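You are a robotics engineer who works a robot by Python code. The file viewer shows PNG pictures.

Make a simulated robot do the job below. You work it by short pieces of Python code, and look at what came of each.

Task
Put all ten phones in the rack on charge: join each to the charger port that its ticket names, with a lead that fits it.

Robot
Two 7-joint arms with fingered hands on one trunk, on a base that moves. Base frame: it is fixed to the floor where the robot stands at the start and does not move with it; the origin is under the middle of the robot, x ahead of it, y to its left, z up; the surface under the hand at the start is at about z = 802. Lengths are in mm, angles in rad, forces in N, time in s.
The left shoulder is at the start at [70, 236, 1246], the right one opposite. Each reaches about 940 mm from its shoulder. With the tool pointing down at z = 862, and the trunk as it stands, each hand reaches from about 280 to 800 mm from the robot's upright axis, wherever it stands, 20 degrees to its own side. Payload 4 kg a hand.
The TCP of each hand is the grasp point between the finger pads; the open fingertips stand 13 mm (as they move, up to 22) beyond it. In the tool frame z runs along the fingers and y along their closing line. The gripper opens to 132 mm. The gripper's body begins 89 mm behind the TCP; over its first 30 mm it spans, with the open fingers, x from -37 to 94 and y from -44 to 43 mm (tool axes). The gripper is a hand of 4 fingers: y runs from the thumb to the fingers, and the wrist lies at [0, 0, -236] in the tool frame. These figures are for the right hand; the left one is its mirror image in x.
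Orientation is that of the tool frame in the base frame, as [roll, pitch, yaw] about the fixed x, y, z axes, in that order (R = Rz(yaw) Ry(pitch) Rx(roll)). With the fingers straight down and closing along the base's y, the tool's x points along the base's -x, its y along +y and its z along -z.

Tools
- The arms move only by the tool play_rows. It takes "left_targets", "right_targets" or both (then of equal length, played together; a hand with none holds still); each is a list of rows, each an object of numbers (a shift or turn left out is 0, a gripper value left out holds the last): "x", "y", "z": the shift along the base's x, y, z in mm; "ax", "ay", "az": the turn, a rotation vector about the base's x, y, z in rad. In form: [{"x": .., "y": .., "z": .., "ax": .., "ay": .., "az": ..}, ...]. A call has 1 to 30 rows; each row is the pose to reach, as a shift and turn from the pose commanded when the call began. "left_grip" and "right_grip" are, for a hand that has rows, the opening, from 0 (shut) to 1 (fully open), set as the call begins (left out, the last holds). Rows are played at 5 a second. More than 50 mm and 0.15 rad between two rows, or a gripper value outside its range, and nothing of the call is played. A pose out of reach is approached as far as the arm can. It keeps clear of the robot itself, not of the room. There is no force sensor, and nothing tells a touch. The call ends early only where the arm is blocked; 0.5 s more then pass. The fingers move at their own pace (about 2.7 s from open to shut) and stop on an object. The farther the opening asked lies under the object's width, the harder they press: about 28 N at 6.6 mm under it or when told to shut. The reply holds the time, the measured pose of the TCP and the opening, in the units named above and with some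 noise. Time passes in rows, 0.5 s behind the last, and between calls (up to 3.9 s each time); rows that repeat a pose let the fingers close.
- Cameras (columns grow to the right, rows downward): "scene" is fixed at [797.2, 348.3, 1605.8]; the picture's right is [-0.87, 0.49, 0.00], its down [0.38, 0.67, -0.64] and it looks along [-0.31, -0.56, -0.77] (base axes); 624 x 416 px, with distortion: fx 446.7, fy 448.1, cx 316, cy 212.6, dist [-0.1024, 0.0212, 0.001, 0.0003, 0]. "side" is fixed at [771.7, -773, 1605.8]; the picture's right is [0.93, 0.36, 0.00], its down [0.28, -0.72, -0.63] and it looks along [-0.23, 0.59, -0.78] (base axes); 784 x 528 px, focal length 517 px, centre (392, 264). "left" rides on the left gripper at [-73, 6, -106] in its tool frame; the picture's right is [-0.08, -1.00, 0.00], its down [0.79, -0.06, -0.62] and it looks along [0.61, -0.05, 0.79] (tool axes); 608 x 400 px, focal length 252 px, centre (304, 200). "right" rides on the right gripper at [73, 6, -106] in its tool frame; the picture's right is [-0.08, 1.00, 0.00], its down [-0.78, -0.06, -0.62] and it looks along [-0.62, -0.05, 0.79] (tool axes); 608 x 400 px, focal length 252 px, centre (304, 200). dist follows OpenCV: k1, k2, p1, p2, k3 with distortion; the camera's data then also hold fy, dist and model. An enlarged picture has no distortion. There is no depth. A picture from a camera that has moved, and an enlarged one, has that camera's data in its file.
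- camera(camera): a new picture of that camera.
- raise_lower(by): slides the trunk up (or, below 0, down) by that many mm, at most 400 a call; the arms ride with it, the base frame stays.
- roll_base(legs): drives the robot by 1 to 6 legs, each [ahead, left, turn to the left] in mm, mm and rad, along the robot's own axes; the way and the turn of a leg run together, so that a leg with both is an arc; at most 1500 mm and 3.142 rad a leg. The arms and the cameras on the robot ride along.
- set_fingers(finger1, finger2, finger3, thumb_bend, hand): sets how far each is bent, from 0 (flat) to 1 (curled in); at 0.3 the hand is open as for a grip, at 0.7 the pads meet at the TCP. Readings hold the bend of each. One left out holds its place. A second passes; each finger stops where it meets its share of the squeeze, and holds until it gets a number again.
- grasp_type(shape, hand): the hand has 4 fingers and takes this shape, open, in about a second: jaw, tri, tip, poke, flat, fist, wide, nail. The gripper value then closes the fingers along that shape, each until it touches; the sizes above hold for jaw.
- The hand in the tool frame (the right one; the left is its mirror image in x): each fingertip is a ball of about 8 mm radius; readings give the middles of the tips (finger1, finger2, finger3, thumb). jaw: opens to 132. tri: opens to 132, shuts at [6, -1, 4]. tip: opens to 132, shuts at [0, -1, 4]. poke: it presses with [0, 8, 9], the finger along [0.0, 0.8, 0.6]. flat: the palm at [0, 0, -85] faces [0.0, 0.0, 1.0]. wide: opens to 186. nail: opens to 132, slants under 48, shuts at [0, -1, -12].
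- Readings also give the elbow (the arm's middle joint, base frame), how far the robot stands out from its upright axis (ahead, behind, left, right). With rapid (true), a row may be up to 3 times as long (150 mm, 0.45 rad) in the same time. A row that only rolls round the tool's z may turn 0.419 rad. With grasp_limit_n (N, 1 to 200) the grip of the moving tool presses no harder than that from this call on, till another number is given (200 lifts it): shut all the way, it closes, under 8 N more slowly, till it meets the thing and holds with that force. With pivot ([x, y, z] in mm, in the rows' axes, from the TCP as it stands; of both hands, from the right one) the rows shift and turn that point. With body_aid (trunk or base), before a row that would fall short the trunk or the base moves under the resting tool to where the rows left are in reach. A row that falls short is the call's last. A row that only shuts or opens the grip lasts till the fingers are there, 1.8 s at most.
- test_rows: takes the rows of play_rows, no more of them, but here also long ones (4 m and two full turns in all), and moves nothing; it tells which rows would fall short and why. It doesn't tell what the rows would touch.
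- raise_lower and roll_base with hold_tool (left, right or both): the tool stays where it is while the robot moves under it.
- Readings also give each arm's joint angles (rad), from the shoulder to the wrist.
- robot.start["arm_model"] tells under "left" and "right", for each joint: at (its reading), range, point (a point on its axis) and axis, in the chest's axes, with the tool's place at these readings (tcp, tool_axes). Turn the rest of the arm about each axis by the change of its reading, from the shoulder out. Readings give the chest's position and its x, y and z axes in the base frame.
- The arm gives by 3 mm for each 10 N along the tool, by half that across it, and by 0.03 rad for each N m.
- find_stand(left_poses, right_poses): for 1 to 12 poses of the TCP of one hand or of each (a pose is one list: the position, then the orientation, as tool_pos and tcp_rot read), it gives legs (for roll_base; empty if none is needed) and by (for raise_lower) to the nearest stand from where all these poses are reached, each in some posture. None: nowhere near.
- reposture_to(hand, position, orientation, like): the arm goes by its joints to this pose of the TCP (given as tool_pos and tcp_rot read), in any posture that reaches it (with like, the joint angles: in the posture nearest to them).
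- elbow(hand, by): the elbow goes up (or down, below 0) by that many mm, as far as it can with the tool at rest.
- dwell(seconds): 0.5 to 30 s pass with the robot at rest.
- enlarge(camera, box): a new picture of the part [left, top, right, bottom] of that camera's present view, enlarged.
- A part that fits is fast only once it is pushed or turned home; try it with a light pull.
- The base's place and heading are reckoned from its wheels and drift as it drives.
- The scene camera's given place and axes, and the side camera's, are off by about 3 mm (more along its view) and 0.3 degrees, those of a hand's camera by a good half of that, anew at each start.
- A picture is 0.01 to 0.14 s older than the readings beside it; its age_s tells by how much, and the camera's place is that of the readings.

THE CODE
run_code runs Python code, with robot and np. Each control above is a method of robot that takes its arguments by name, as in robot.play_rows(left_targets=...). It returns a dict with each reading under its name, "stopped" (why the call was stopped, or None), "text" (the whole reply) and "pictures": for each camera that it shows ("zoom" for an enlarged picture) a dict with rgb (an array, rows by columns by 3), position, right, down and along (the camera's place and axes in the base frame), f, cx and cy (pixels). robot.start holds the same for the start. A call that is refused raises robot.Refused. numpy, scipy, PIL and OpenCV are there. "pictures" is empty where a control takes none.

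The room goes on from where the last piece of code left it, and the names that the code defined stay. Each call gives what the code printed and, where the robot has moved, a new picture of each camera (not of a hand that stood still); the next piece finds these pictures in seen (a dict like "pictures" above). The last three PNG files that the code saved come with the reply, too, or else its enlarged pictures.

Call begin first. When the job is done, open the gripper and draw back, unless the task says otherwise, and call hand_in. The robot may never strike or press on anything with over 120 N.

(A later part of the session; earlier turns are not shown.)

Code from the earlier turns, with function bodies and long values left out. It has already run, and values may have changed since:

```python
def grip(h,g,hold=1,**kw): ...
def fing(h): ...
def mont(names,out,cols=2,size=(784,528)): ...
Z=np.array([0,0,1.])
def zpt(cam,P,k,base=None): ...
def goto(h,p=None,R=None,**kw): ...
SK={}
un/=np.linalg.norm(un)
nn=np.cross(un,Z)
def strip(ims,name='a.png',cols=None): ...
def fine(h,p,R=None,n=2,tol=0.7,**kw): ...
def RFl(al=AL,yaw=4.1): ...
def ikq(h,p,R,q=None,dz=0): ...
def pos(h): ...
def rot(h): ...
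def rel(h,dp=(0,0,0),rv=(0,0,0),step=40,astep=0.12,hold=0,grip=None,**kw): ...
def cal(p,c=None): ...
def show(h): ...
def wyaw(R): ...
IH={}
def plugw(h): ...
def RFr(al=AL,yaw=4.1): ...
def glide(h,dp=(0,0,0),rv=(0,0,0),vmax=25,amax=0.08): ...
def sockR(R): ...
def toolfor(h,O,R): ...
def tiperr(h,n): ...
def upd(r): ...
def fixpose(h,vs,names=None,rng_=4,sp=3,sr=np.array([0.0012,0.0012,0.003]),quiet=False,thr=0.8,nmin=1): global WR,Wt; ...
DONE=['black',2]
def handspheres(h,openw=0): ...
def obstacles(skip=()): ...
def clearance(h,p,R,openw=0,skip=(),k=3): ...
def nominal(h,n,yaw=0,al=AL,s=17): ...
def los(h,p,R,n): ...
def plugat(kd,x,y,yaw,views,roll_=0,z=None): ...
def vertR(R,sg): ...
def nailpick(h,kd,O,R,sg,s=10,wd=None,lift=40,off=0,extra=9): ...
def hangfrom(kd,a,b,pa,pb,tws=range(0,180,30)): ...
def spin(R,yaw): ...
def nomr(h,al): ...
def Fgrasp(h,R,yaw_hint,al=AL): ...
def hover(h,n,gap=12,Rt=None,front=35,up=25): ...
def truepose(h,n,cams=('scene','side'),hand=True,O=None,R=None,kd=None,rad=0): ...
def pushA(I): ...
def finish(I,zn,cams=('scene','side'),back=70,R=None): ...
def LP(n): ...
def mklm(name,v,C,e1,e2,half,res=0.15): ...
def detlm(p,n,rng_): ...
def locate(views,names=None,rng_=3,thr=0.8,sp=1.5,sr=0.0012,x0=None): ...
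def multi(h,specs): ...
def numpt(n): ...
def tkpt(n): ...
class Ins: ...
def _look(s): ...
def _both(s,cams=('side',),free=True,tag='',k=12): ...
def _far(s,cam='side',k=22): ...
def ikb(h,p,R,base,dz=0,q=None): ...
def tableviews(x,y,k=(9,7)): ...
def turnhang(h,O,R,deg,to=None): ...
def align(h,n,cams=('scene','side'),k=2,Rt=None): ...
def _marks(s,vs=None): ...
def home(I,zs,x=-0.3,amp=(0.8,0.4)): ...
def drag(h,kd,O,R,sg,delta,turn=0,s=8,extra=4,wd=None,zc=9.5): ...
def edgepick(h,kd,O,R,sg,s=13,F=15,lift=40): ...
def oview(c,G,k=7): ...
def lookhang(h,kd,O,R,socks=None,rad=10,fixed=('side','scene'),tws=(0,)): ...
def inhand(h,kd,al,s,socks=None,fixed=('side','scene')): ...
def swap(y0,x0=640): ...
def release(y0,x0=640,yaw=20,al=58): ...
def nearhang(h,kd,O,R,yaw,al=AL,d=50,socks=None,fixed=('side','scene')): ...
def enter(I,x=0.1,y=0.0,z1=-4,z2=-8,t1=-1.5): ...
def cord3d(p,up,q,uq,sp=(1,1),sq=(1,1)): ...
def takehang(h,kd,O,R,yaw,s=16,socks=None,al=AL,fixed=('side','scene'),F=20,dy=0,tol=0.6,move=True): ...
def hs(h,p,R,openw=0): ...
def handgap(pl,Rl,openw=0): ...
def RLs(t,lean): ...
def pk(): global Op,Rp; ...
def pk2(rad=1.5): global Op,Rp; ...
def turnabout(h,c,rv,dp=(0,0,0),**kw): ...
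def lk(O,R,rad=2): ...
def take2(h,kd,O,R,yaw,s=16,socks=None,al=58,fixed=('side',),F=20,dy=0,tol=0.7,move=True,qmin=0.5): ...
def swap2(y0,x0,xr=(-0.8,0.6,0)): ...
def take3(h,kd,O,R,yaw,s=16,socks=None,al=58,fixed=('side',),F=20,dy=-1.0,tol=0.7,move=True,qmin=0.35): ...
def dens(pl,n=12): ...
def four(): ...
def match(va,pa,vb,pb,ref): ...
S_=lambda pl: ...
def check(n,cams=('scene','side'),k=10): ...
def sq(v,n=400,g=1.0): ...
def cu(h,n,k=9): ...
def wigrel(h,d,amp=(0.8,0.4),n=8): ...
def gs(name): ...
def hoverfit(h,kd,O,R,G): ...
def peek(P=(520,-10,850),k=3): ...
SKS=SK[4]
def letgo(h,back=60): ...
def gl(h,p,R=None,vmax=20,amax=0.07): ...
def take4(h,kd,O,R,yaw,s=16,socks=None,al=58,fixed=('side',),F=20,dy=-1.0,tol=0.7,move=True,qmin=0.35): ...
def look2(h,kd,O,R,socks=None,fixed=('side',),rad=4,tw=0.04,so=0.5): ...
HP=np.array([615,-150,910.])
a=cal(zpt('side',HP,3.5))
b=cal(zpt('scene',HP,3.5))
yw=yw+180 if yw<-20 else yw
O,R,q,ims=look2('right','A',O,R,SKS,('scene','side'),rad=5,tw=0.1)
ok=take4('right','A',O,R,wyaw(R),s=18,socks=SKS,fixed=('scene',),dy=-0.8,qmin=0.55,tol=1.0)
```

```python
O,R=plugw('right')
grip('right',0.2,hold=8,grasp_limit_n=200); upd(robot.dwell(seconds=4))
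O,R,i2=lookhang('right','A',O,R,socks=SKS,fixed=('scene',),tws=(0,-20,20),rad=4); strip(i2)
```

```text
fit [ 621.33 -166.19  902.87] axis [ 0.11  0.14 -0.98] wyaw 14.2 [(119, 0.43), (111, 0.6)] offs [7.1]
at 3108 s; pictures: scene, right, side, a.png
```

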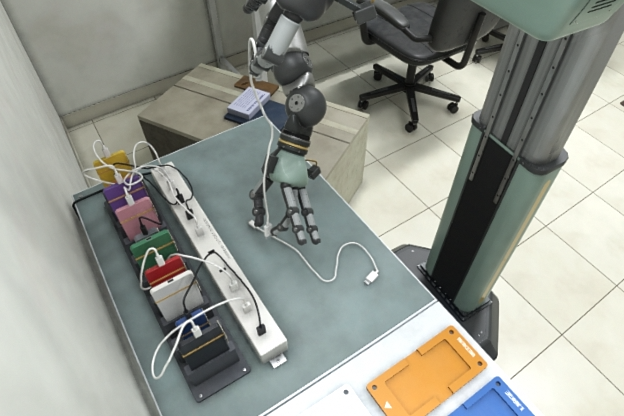

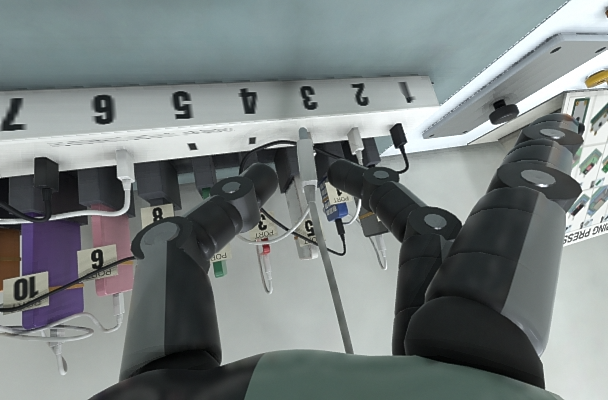

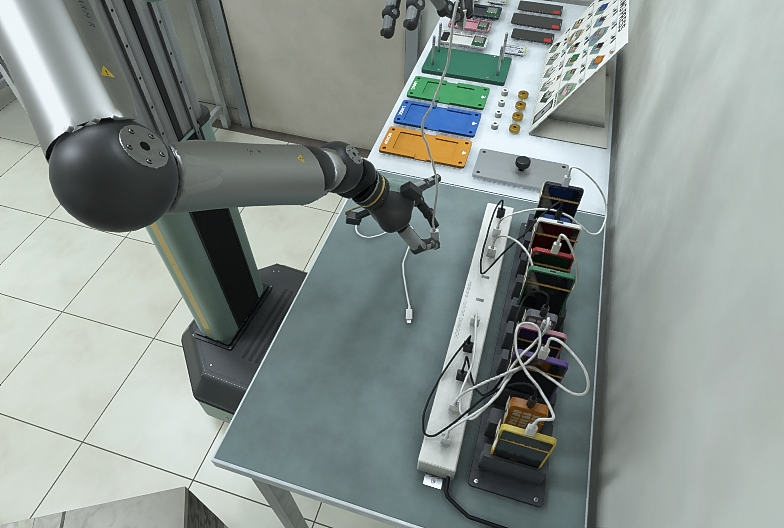

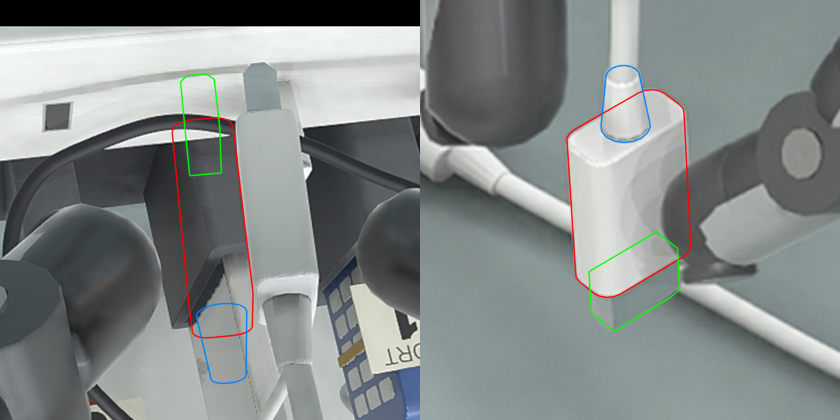

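```python
O=np.array([620.,-158.3,903.3])
O,R,q,ims=look2('right','A',O,R,SKS,('scene',),rad=2.5,tw=0.1)
if q[0][1]>0.7:
    ok=take4('right','A',O,R,wyaw(R),s=17.5,socks=SKS,fixed=('scene',),dy=-0.8,qmin=0.55,tol=1.2); print(ok)
else: strip(ims)
```

```text
fit [ 619.  -157.9  902.9] [ 0.11  0.15 -0.98] 15.1 [(117, 0.84), (93, 0.63)]
 fit [ 619.1 -158.1  903.3] [ 0.11  0.14 -0.98] 14.3 [(117, 0.91), (103, 0.71)]
 pinch error 0 [ 0.31 -0.43  1.1 ]
 fit [ 619.2 -158.1  903.2] [ 0.11  0.14 -0.98] 14.8 [(118, 0.93), (98, 0.67)]
 pinch error 0 [0.12 0.5  0.37]
right tip w 13.0 bend [0.01, 0.66, 0.01, 0.66] tips [[22.1, 102.1, -12.3], [-0.3, 15.3, 5.1], [-22.3, 102.1, -11.9], [-0.9, -17.2, 3.2]] t 3112.6
 fit [ 620.4 -159.8  903.3] [ 0.11  0.14 -0.98] 15.6 [(119, 0.87), (92, 0.67)]
 pinch error 1 [ 0.29 -0.25  2.33]
 fit [ 620.2 -159.8  903.1] [ 0.11  0.14 -0.98] 15.8 [(119, 0.85), (92, 0.67)]
 pinch error 1 [0.19 0.01 2.3 ]
 fit [ 620.2 -159.8  903.2] [ 0.11  0.14 -0.98] 15.7 [(119, 0.91), (92, 0.71)]
 pinch error 1 [ 0.27 -0.12  2.3 ]
 fit [ 620.1 -159.9  903.1] [ 0.11  0.13 -0.99] 13.8 [(117, 0.74), (89, 0.76)]
 pinch error 1 [-0.01  0.9   1.46]
right tip w 6.4 bend [0.26, 0.7, 0.26, 0.69] tips [[23.4, 78.3, 4.5], [-0.4, 7.7, 3.9], [-23.0, 79.2, 2.5], [-0.5, -10.5, 2.2]] t 3117.6
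fit [ 619.18 -159.65  904.76] axis [ 0.12  0.16 -0.98] wyaw 15.6 [(78, 0.59), (69, 0.7)] offs [1.3]
 pinch at [-15.71  -0.92   0.62] in tool [ 8.99 -2.19 17.63] [ 0.52 -0.07  0.85] [0.   1.   0.08]
right tip w 5.8 bend [0.26, 0.7, 0.27, 0.69] tips [[23.4, 77.7, 3.6], [0.7, 7.7, 3.7], [-22.9, 78.0, 3.0], [-0.5, -10.5, 2.2]] t 3119.5
 tip gap 18.3
fit [ 618.02 -159.69  902.82] axis [ 0.12  0.16 -0.98] wyaw 14.9 [(83, 0.89), (67, 0.63)] offs [0.2]
 pinch at [-17.46  -2.49   0.65] in tool [11.11 -2.2  18.4 ] [ 0.51 -0.07  0.86] [-0.01  1.    0.09]
True
at 3121 s; pictures: scene, right, side, a.png
```

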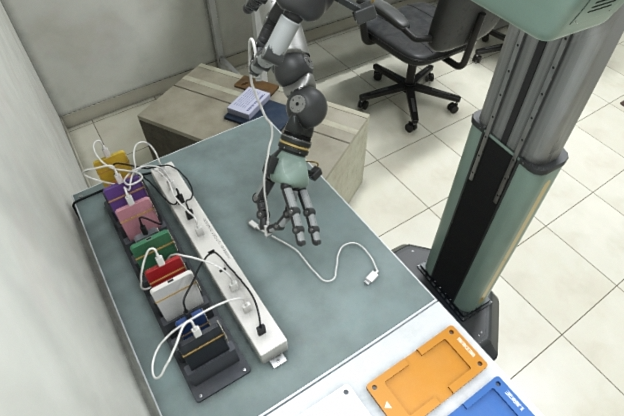

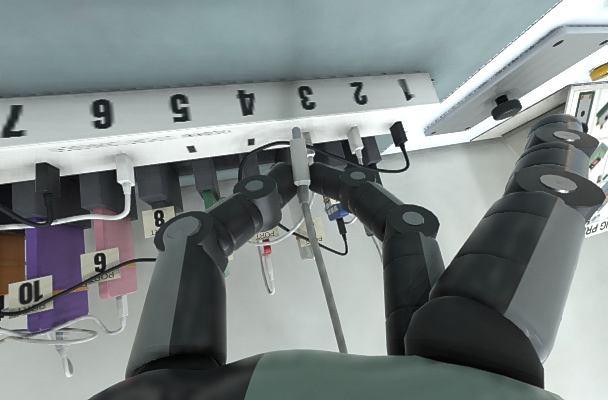

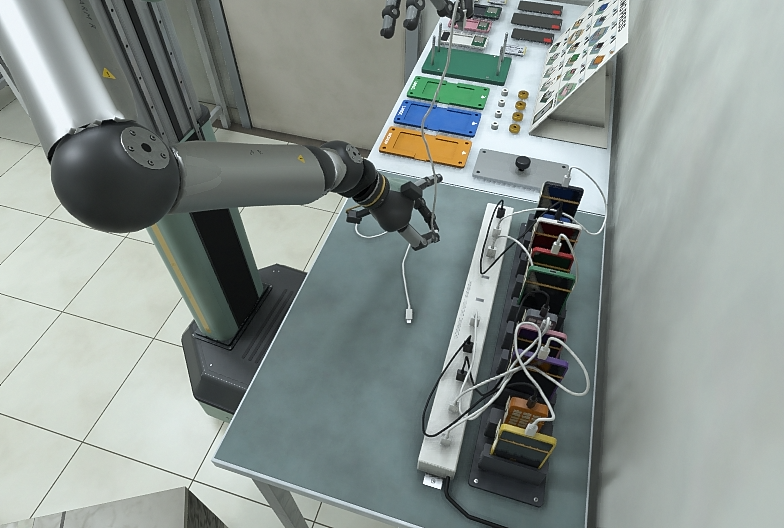

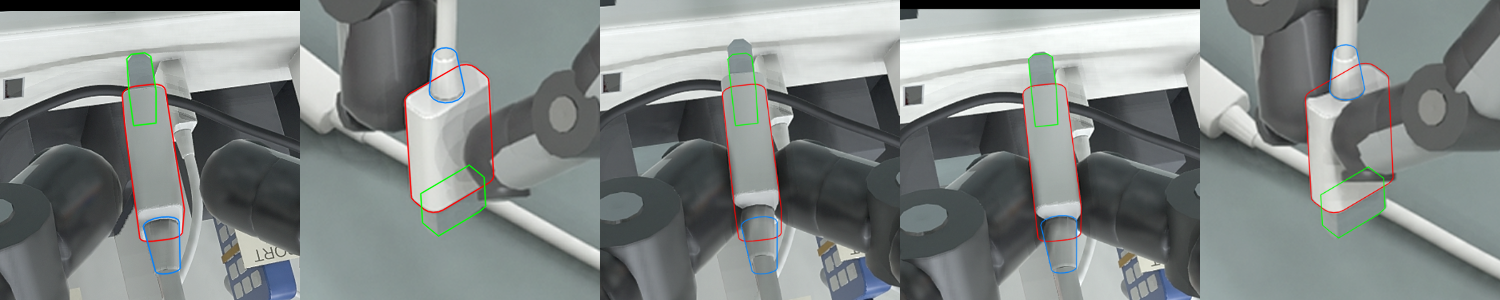

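```python
gl('left',[665,-40,1200],RFl(58,-35),vmax=30)
n=4; O,R=plugw('right'); Rt=sockR(R)
p,Rr=toolfor('right',SK[n]+[0,0,19],Rt)
r=goto('right',p+[0,0,10]-70*nn,Rr,step=12,astep=0.05,hold=2); fing('right'); show('right')
ims=inhand('right','A',58,17.5,socks=SKS,fixed=('scene','side'))
P=SK[4]+[0,0,35]
va=cal(zpt('side',P,7)); vb=cal(zpt('scene',P,6)); vc=cal(zpt('right',P,2)); mont([va,vb,vc],'a.png',cols=3,size=(588,396))
```

```text
right fingers w 99.9 bend [0.02, 0.7, 0.0, 0.69] tips [[23.2, 101.7, -12.2], [0.7, 7.7, 3.7], [-23.3, 103.5, -13.0], [-0.5, -10.5, 2.2]] t 3124.9
right pos [ 653.3 -170.8  894.3] z [ 0.51  0.12 -0.85] x [-0.85 -0.07 -0.52] w 99.9 q [ 0.99  0.51 -1.76  1.61 -0.5  -0.84  0.54] elb [ 442. -487. 1284.] t 3124.9
fit [ 654.34 -170.24  874.21] axis [-0.  0. -1.] wyaw 3.2 [(79, 0.78), (58, 0.67), (45, 0.64)] offs [0.7, 1.0]
 pinch at [-16.48  -2.12   0.71] in tool [10.35 -2.17 17.71] [ 0.52 -0.07  0.85] [-0.02  1.    0.09]
at 3125 s; pictures: scene, right, left, side, a.png
```

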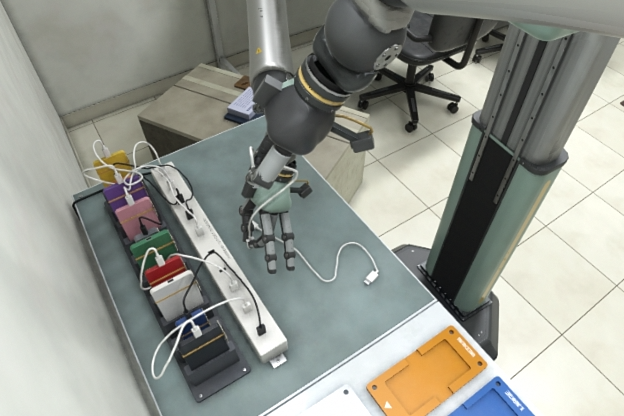

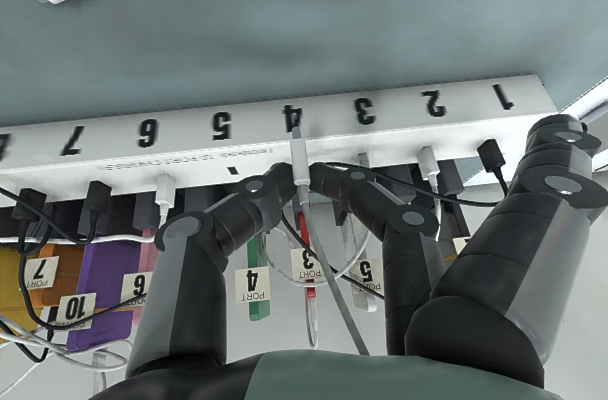

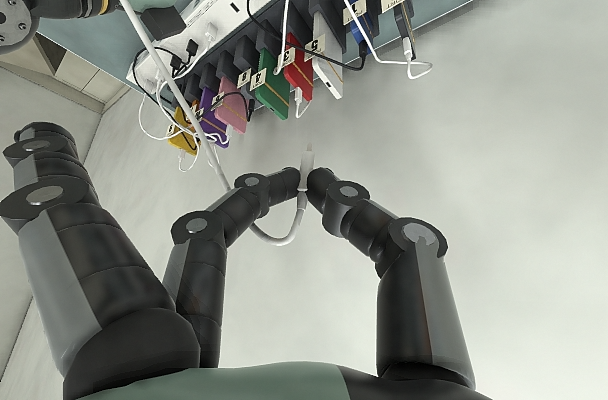

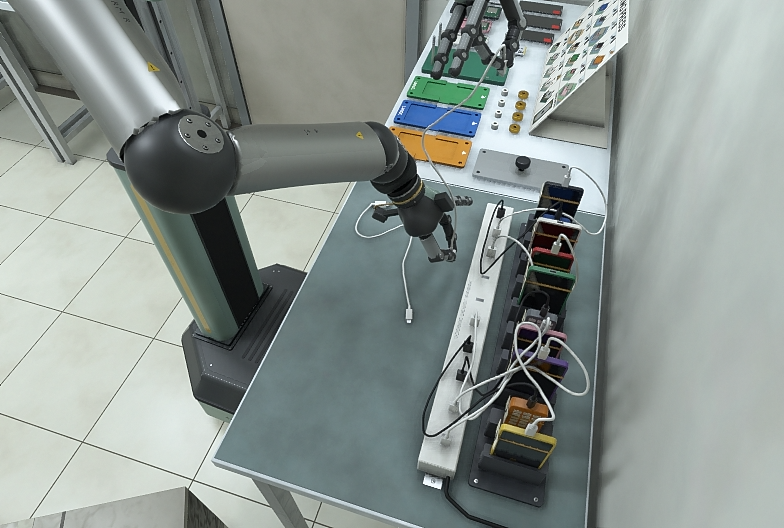

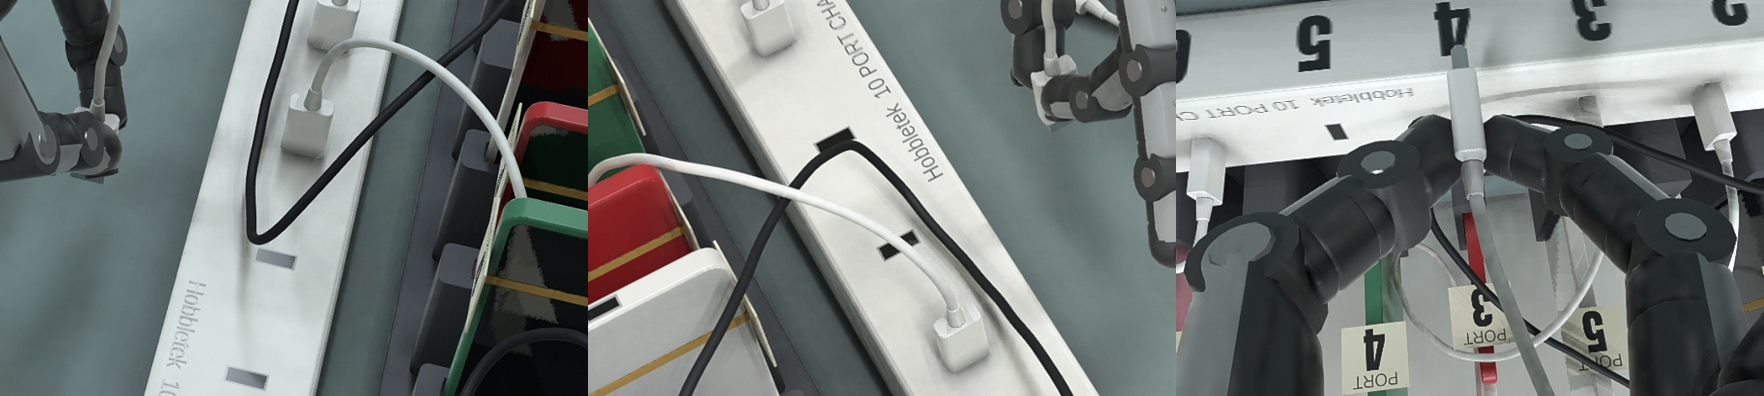

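```python
f1=784/588; f2=624/588
pa=[(283,30),(266,95),(253,160),(251,215),(259,241),(285,222),(330,175),(385,118),(440,65)]
pb=[(1062,390),(1030,335),(980,275),(930,215),(885,165),(852,145),(830,155),(795,185),(765,230),(730,300),(690,385)]
BC=match(va,[(u*f1,v*f1) for u,v in pa],vb,[((u-588)*f2,v*f2) for u,v in pb],SK[4])
pa=[(320,70),(335,50),(360,43),(410,55),(460,85),(500,135),(518,190)]
pb=[(953,300),(935,265),(900,235),(850,210),(780,190),(700,168),(630,157),(595,172)]
WC=match(va,[(u*f1,v*f1) for u,v in pa],vb,[((u-588)*f2,v*f2) for u,v in pb],SK[4])
```

```text
[-16.  80.  31.] 0.0 | [-17.  57.  20.] 0.0 | [-16.  32.  12.] 0.0 | [-11.   3.  17.] 0.1 | [ -6. -15.  25.] 0.1 | [  1. -16.  40.] 0.0 | [12. -6. 58.] 0.2 | [25. 10. 75.] 0.1 | [38. 26. 88.] 0.6 | 
[ 0. 58. 39.] 0.2 | [ 4. 49. 59.] 0.2 | [11. 42. 73.] 0.1 | [28. 29. 87.] 0.0 | [46. 13. 94.] 0.2 | [61. -4. 94.] 0.4 | [ 70. -19.  87.] 0.1 |
at 3125 s; pictures: none, as the robot has not moved
```

```python
O,R=plugw('right'); p,Rr=toolfor('right',SK[4]+[0,0,9+5.5],sockR(R))
print(clearance('right',p,Rr,k=4),clearance('right',p-25*nn,Rr,k=3))
fine('right',p-45*nn,Rr,step=8)
rel('right',p+6*nn-pos('right'),step=5,hold=1); fine('right',p+[0,0,2],Rr,step=4)
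strip([sq(zpt('right',SK[4]+[0,0,14],2.2),450),sq(zpt('side',SK[4]+[0,0,25],7),450),sq(zpt('scene',SK[4]+[0,0,25],6),450)])
```

```text
[(19.3, 'f2', '3_sr'), (21.6, 'thumb', 'charger'), (22.9, 'f3', '2_sr'), (23.0, 'f1', '2_plug')] [(21.6, 'thumb', 'charger'), (23.2, 'f2', 'charger'), (27.0, 'f3', '2_sr')]
at 3132 s; pictures: scene, right, side, a.png
```

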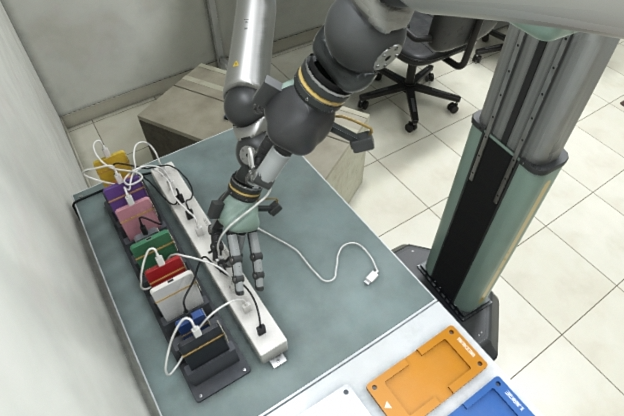

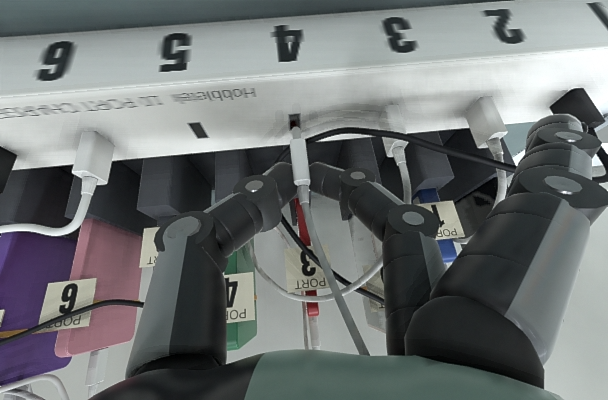

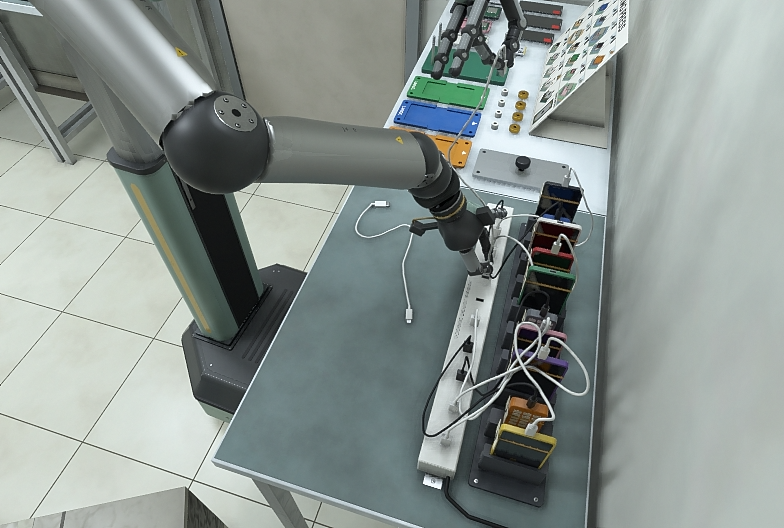

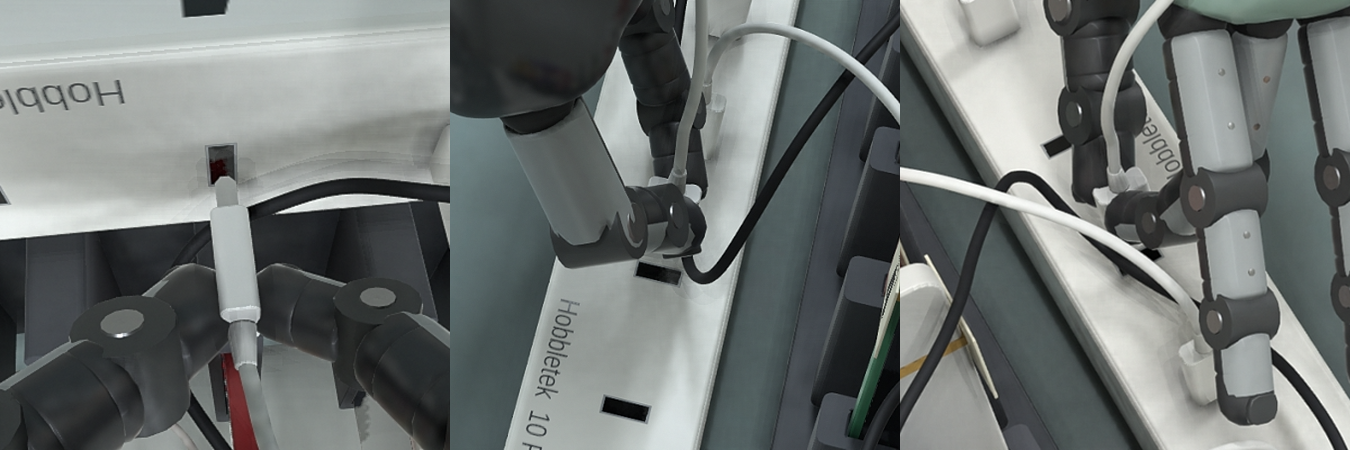

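```python
P=SK[4]+[0,0,14]; w=multi('right',[(P,3.5),(P,1.3),(P,1.3)]); fixpose('right',w[1:2],quiet=True)
vc=cal(w[0]); va=cal(zpt('side',P,12)); vb=cal(zpt('scene',P,10))
O,R=plugw('right'); print(tiperr('right',4))
mont([vc,va,vb],'a.png',cols=3,size=(608,400))
```

```text
[-0.55  0.23  9.53]
at 3132 s; pictures: a.png
```

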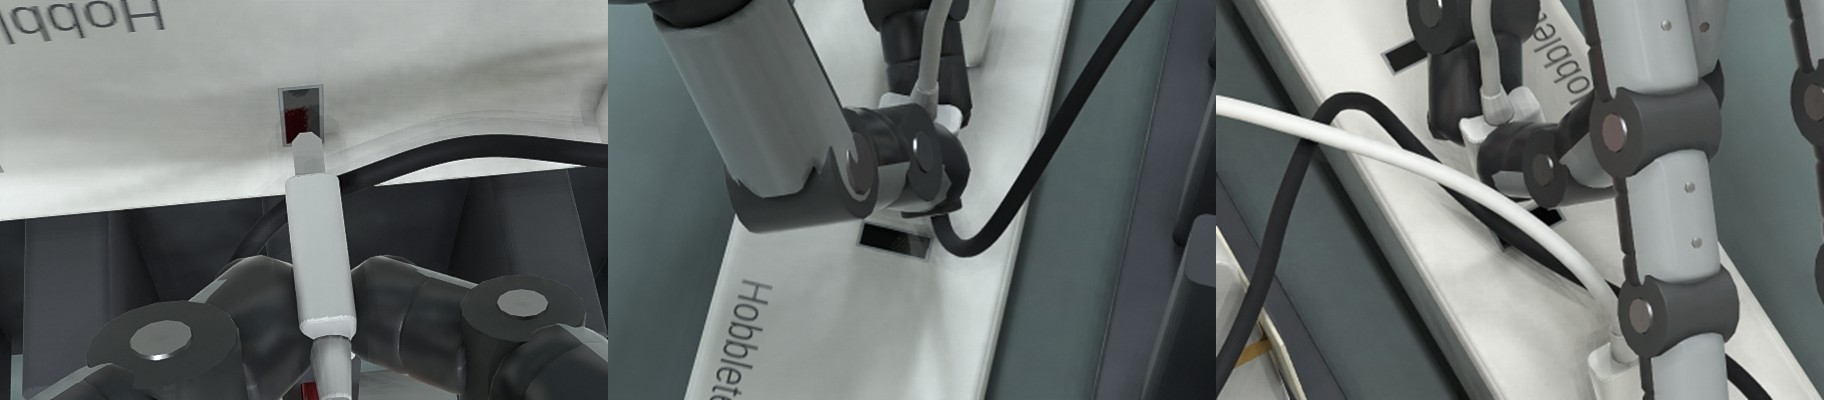

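```python
pa=[(500,145),(420,157),(370,175),(345,184),(282,213),(255,238)]
pb=[(1580,283),(1540,252),(1500,218),(1460,185),(1420,155),(1390,120),(1360,100),(1335,105),(1310,150)]
BC=match(vc,pa,vb,[((u-1216)*624/608,v*416/400) for u,v in pb],SK[4])
```

```text
[-3. 31. 11.] 3.5 | [ 1. 18. 10.] 0.1 | [ 4. 10. 10.] 0.3 | [ 5.  6. 11.] 0.0 | [ 8. -5. 13.] 0.1 | [ 11. -10.  16.] 0.1 |
at 3132 s; pictures: none, as the robot has not moved
```

```python
O,R=plugw('right'); p,Rr=toolfor('right',SK[4]+[0,0,9+5.5],sockR(R))
print(clearance('right',p-40*un,Rr,k=4))
rel('right',p-32*nn+[0,0,3]-pos('right'),step=6); rel('right',p-30*nn-40*un+[0,0,2]-pos('right'),step=8)
fine('right',p-40*un-2*nn,Rr,step=6); a=sq(zpt('side',SK[4]+[0,0,25],7),360)
rel('right',p+6*un-pos('right'),step=5,hold=1); fine('right',p+[0,0,1],Rr,step=4)
strip([a,sq(zpt('right',SK[4]+[0,0,14],2.2),360),sq(zpt('side',SK[4]+[0,0,25],7),360),sq(zpt('scene',SK[4]+[0,0,25],6),360)])
```

```text
[(21.6, 'thumb', 'charger'), (23.1, 'f1', '3_plug'), (23.2, 'f2', 'charger'), (23.3, 'f3', '3_sr')]
at 3140 s; pictures: scene, right, side, a.png
```

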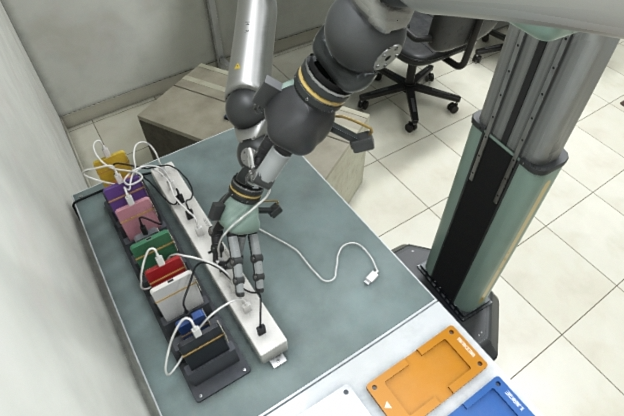

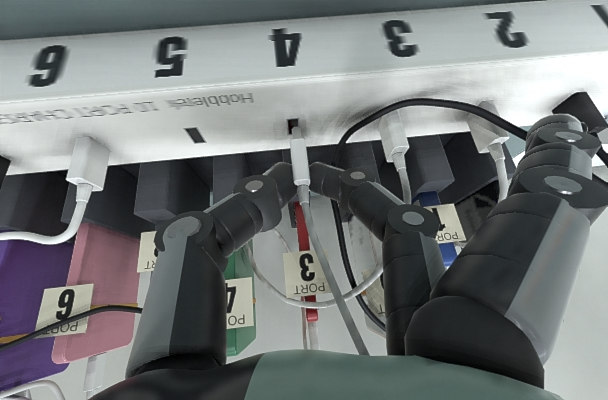

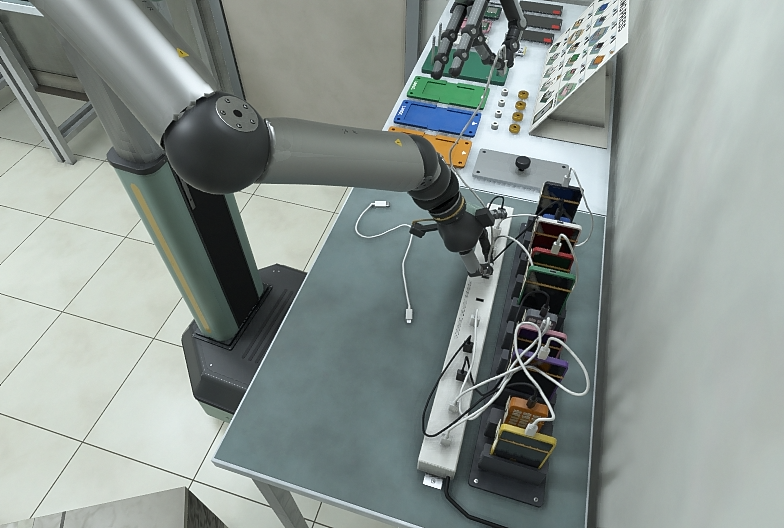

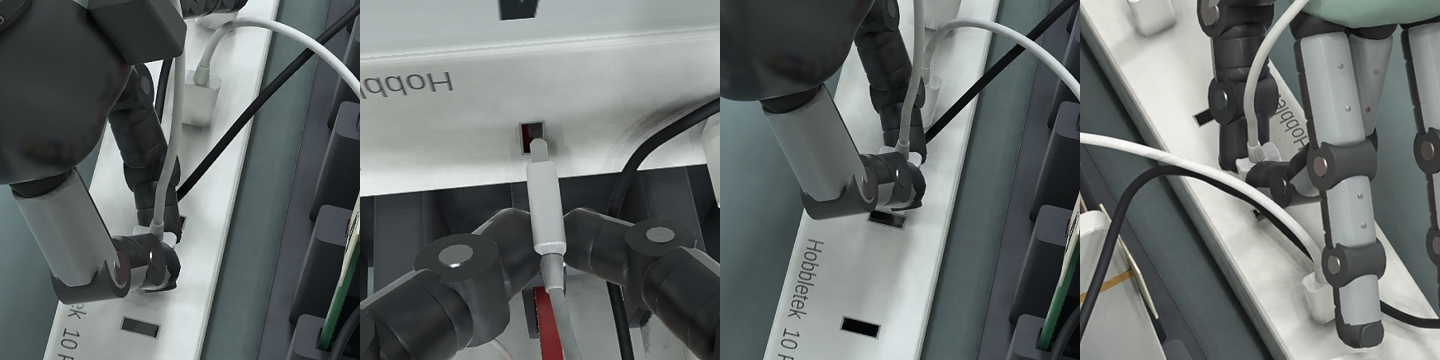

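```python
ih0=IH['right']; I=Ins('right',4); I.marks()
O,R,ims=truepose('right',4,cams=('side','scene'),rad=1.2); print(rot('right').T@(O-pos('right')),ih0[1])
I.meas(tag='start')
for i in range(2): I.to([0,0,3.6-0.4*i]); I.meas(tag='hover')
I.close(7); strip(ims[1:]+I.ims[-2:]); print(IH['right'][1])
```

```text
fixpose [-0.31  0.8  -0.81] [0.  0.  0.1] 0.0 [5] 
marks ['n3', 'n4', 'n5', 5]
tip [0.   1.23 4.27] front [-0.07  1.22 13.27] tilt [ 0.5  0.1 -0.2] [(79, 0.89), (33, 0.7), (57, 0.51)]
[11.4  -2.24 18.57] [10.35 -2.17 17.71]
start tip [-0.13  1.28  4.76] cmd [-0.13  1.28  4.76] tilt [-0.2  0.1 -0.2] slip [ 0.8  0.5 -0. ] [0.2 0.1 0.5] [(80, 0.9)]
hover tip [-0.08 -0.76  3.36] cmd [-0.04 -0.38  3.48] tilt [-0.6  0.2 -0.2] slip [0.1 0.  0. ] [ 0.  -0.   0.3] [(79, 0.89)]
hover tip [ 0.08 -0.19  3.18] cmd [ 0.03 -0.06  3.19] tilt [-1.   0.1 -0.2] slip [ 0.1  0.  -0. ] [0.  0.  0.3] [(80, 0.93)]
[11.37 -2.21 18.21]
at 3142 s; pictures: scene, side, a.png
```

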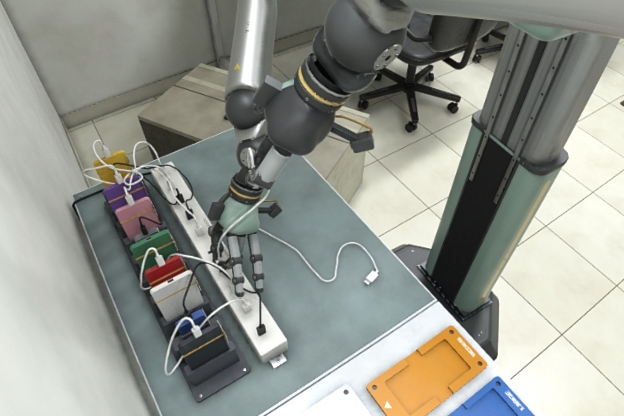

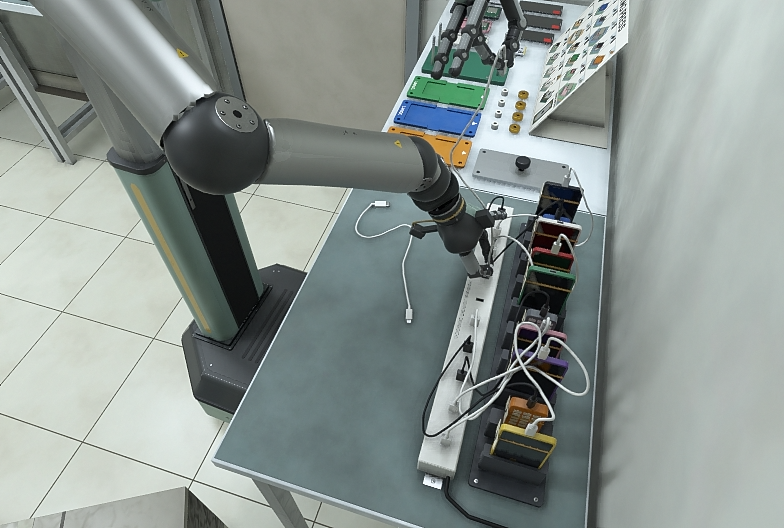

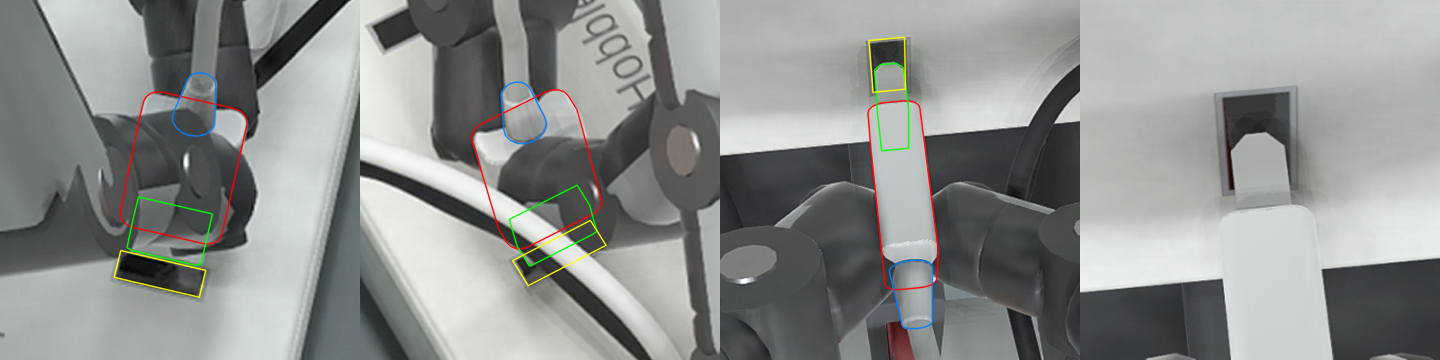

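```python
e=enter(I,x=-0.1)
```

```text
enter tip [-0.11  0.08 -2.32] cmd [-0.1  0.  -4. ] tilt [-0.2 -0.2 -0. ] slip [-0.3 -0.2 -0.2] [-0.3  0.4 -0.7] [(79, 0.9)]
push tip [ 0.86  0.14 -4.38] cmd [-0.3  0.  -8. ] tilt [ 0.2 -0.6  0.2] slip [-0.2 -0.1 -0.1] [-0.2  0.5 -0.1] [(78, 0.79)]
at 3146 s; pictures: scene, right, side, a.png
```

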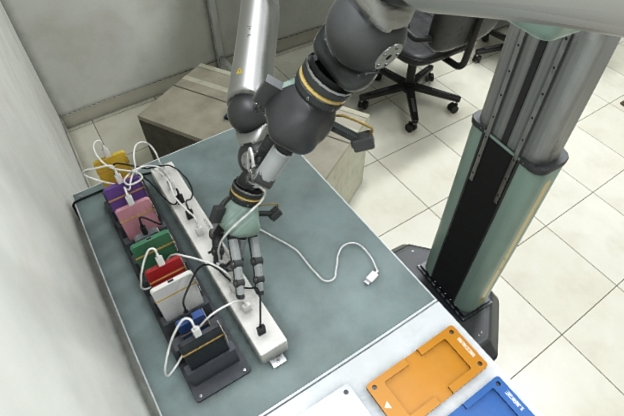

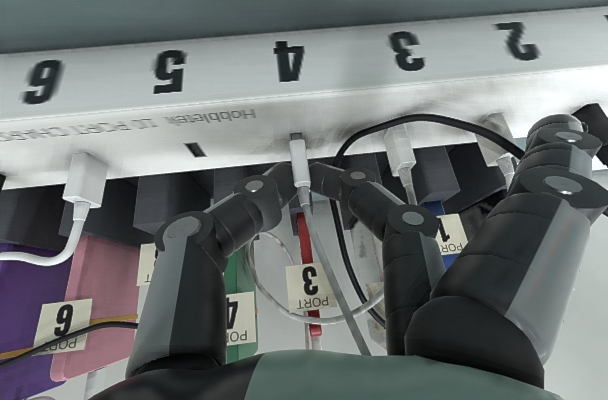

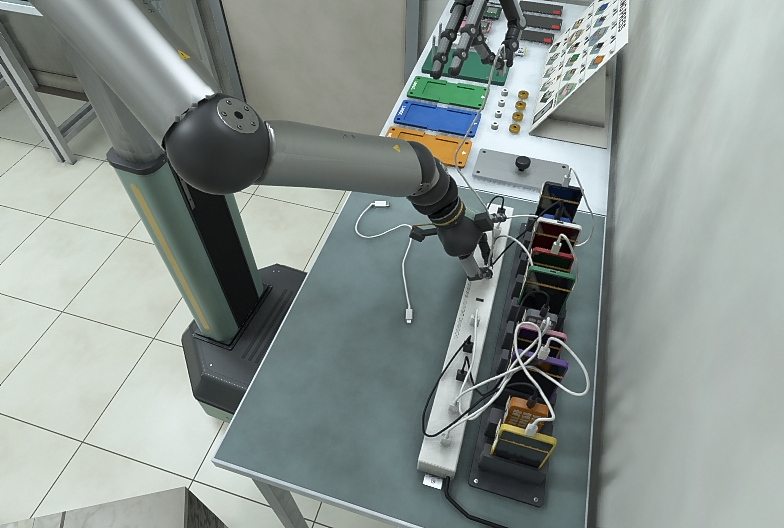

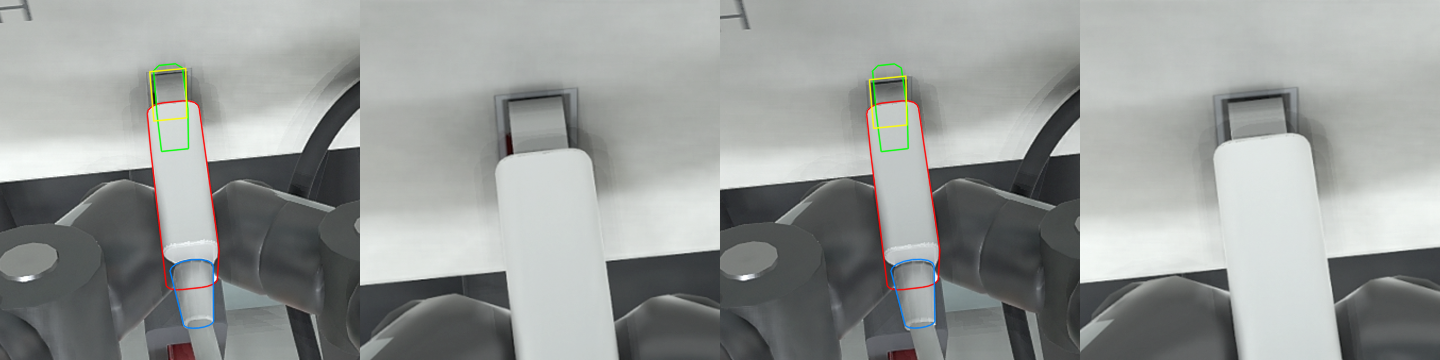

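```python
I.ims=[]; es=home(I,(-12,-15.5,-18),x=-0.4); strip(I.ims[1::2]+[I.ims[-2]]); fing('right')
```

```text
push tip [ 0.79  0.14 -7.67] cmd [ -0.4   0.  -12. ] tilt [ 0.2 -0.8  0.3] slip [-0.1 -0.1 -0. ] [-0.1  0.3 -0. ] [(77, 0.66)]
push tip [ 1.19  0.14 -9.2 ] cmd [ -0.4   0.  -15.5] tilt [ 0.3 -0.8  0.1] slip [-0.2 -0.1 -0. ] [0.1 0.1 0. ] [(77, 0.68)]
push tip [  1.13   0.11 -10.17] cmd [ -0.4   0.  -18. ] tilt [ 0.3 -1.2  0.5] slip [0.4 0.2 0. ] [-0.3  0.4  0. ] [(78, 0.74)]
right fingers w 99.6 bend [0.02, 0.7, 0.0, 0.69] tips [[23.2, 101.7, -12.2], [0.7, 7.7, 3.7], [-22.7, 105.3, -14.7], [-0.4, -9.9, 2.2]] t 3154.6
at 3155 s; pictures: scene, right, side, a.png
```

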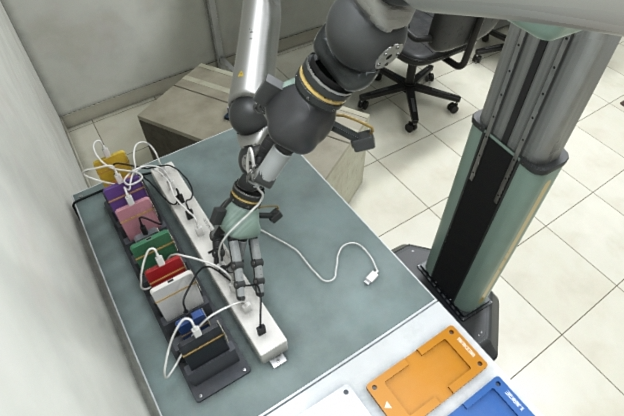

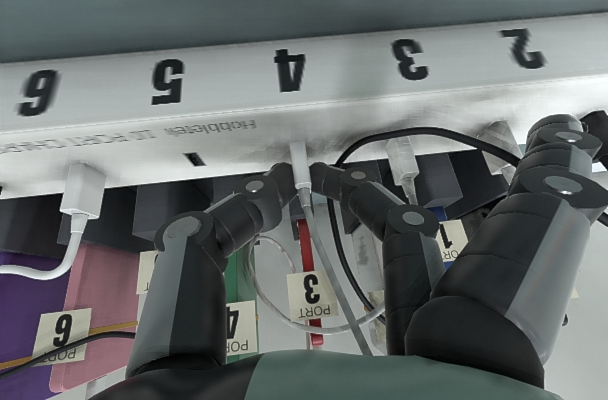

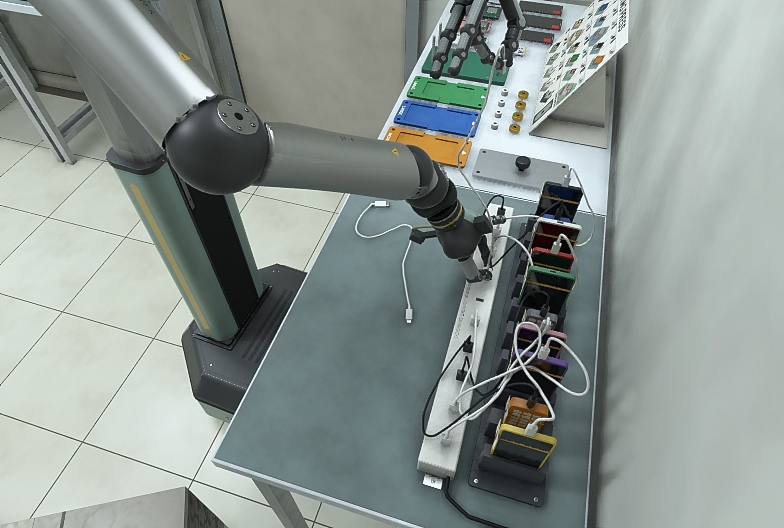

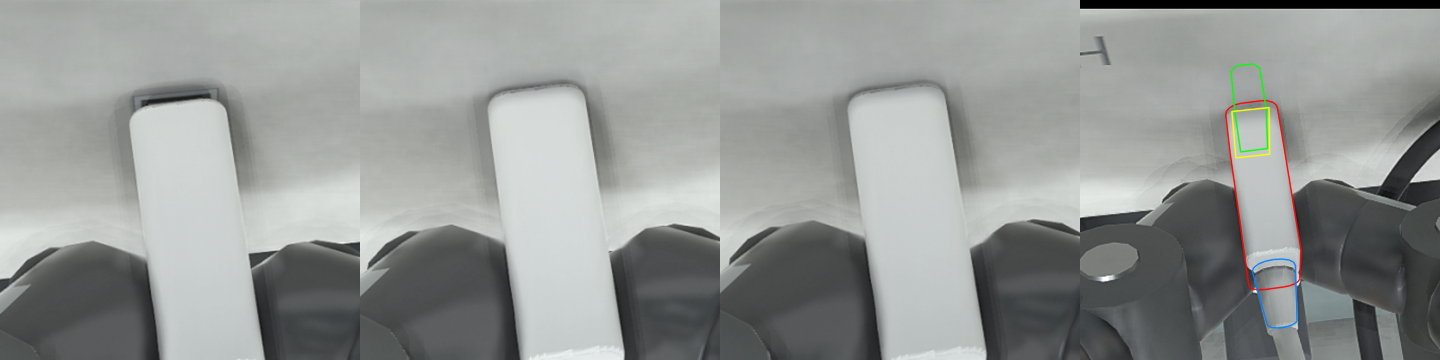

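```python
O=finish(I,-10,cams=('scene','side')); show('right')
strip([cu('right',4),cu('right',3),sq(zpt('right',SK[2]+[0,0,6],10),360,1.5),sq(zpt('right',SK[6]+[0,0,6],10),360,1.5)])
```

```text
light pull: hand rose 2.3
right fingers w 115.7 bend [0.0, 0.63, 0.0, 0.61] tips [[22.6, 103.2, -12.8], [0.1, 18.9, 5.2], [-22.7, 104.6, -14.4], [0.1, -23.1, 2.8]] t 3161.1
tip [ 0.1   0.32 -9.76] front [-0.04  0.19 -0.77] tilt [0.9 0.8 0.8] [(113, 0.61), (101, 0.5), (105, 0.62)]
right pos [ 654.1 -182.1  919.6] z [ 0.51  0.13 -0.85] x [-0.85 -0.08 -0.52] w 114.9 q [ 1.03  0.56 -1.75  1.69 -0.55 -0.84  0.56] elb [ 439. -506. 1298.] t 3164.8
at 3165 s; pictures: scene, right, side, a.png
```

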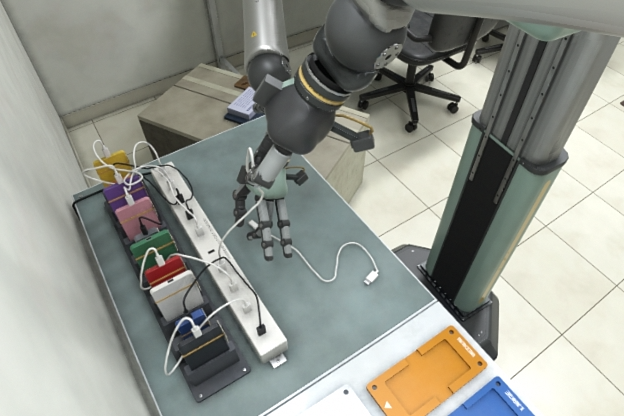

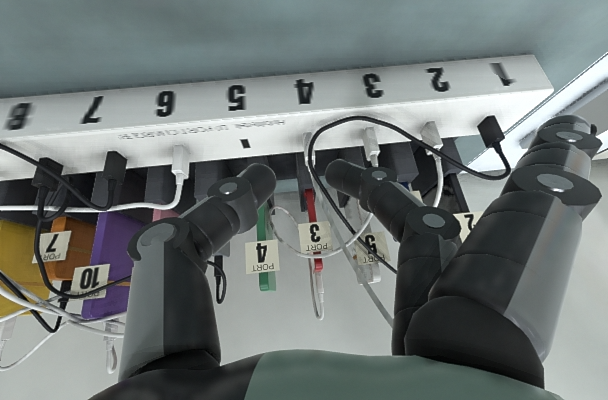

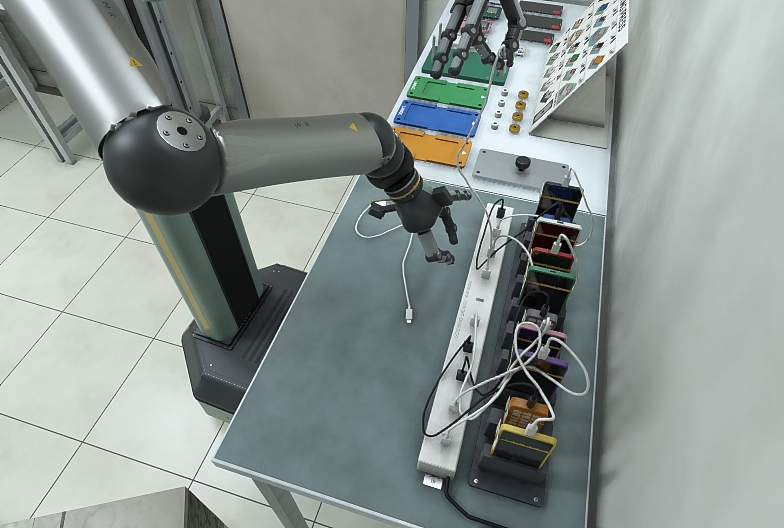

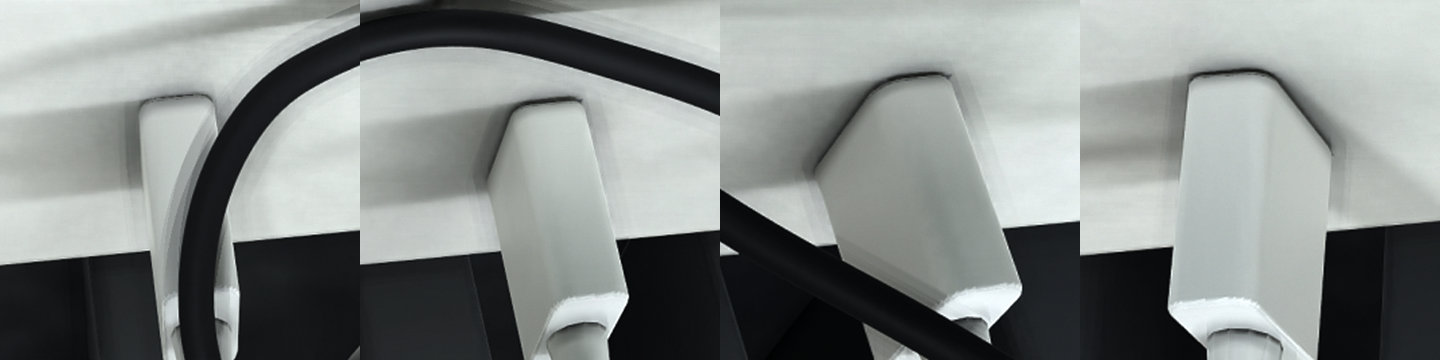

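```python
rel('right',(-60,-50,20),step=25)
goto('right',[470,-480,990],RFr(58,30),step=35,astep=0.12,grip=0.3,grasp_limit_n=200)
DONE.append('green'); p,Rr=nominal('left','white',0,58,14); print('white',clearance('left',p,Rr,k=6)); DONE.remove('green')
n='green'; O,R=plugw('left'); Rt=sockR(R); p,Rr=toolfor('left',SK[n]+[0,0,18],Rt); print(p,ikq('left',p,Rr))
gl('left',[770,-130,1150],Rr,vmax=20,amax=0.06)
gl('left',[860,-140,1100],Rr,vmax=15); show('left')
P=np.array([790,-210,980.]); va=cal(zpt('side',P,2.8)); vb=cal(zpt('scene',P,2.2)); mont([va,vb],'a.png')
```

```text
white [(8.2, 'thumb', 'white'), (9.5, 'f2', 'white'), (13.6, 'f3', 'green_sr'), (20.7, 'f1', 'green_plug'), (20.8, 'f1', 'green'), (22.0, 'f2', 'red_sr')]
[ 826.1  -212.04 1002.09] (array([ 1.02, -0.16, -1.17,  0.71, -0.63, -0.88,  0.16]), np.float64(0.0), 0.25, array([ 472.,   46., 1298.]))
left pos [ 859.7 -139.4 1101.6] z [ 0.54 -0.07 -0.84] x [0.84 0.05 0.53] w 100.3 q [ 1.59 -0.01 -1.96  1.   -0.9  -0.23  1.07] elb [ 522.   94. 1453.] t 3175.8
at 3176 s; pictures: scene, right, left, side, a.png
```

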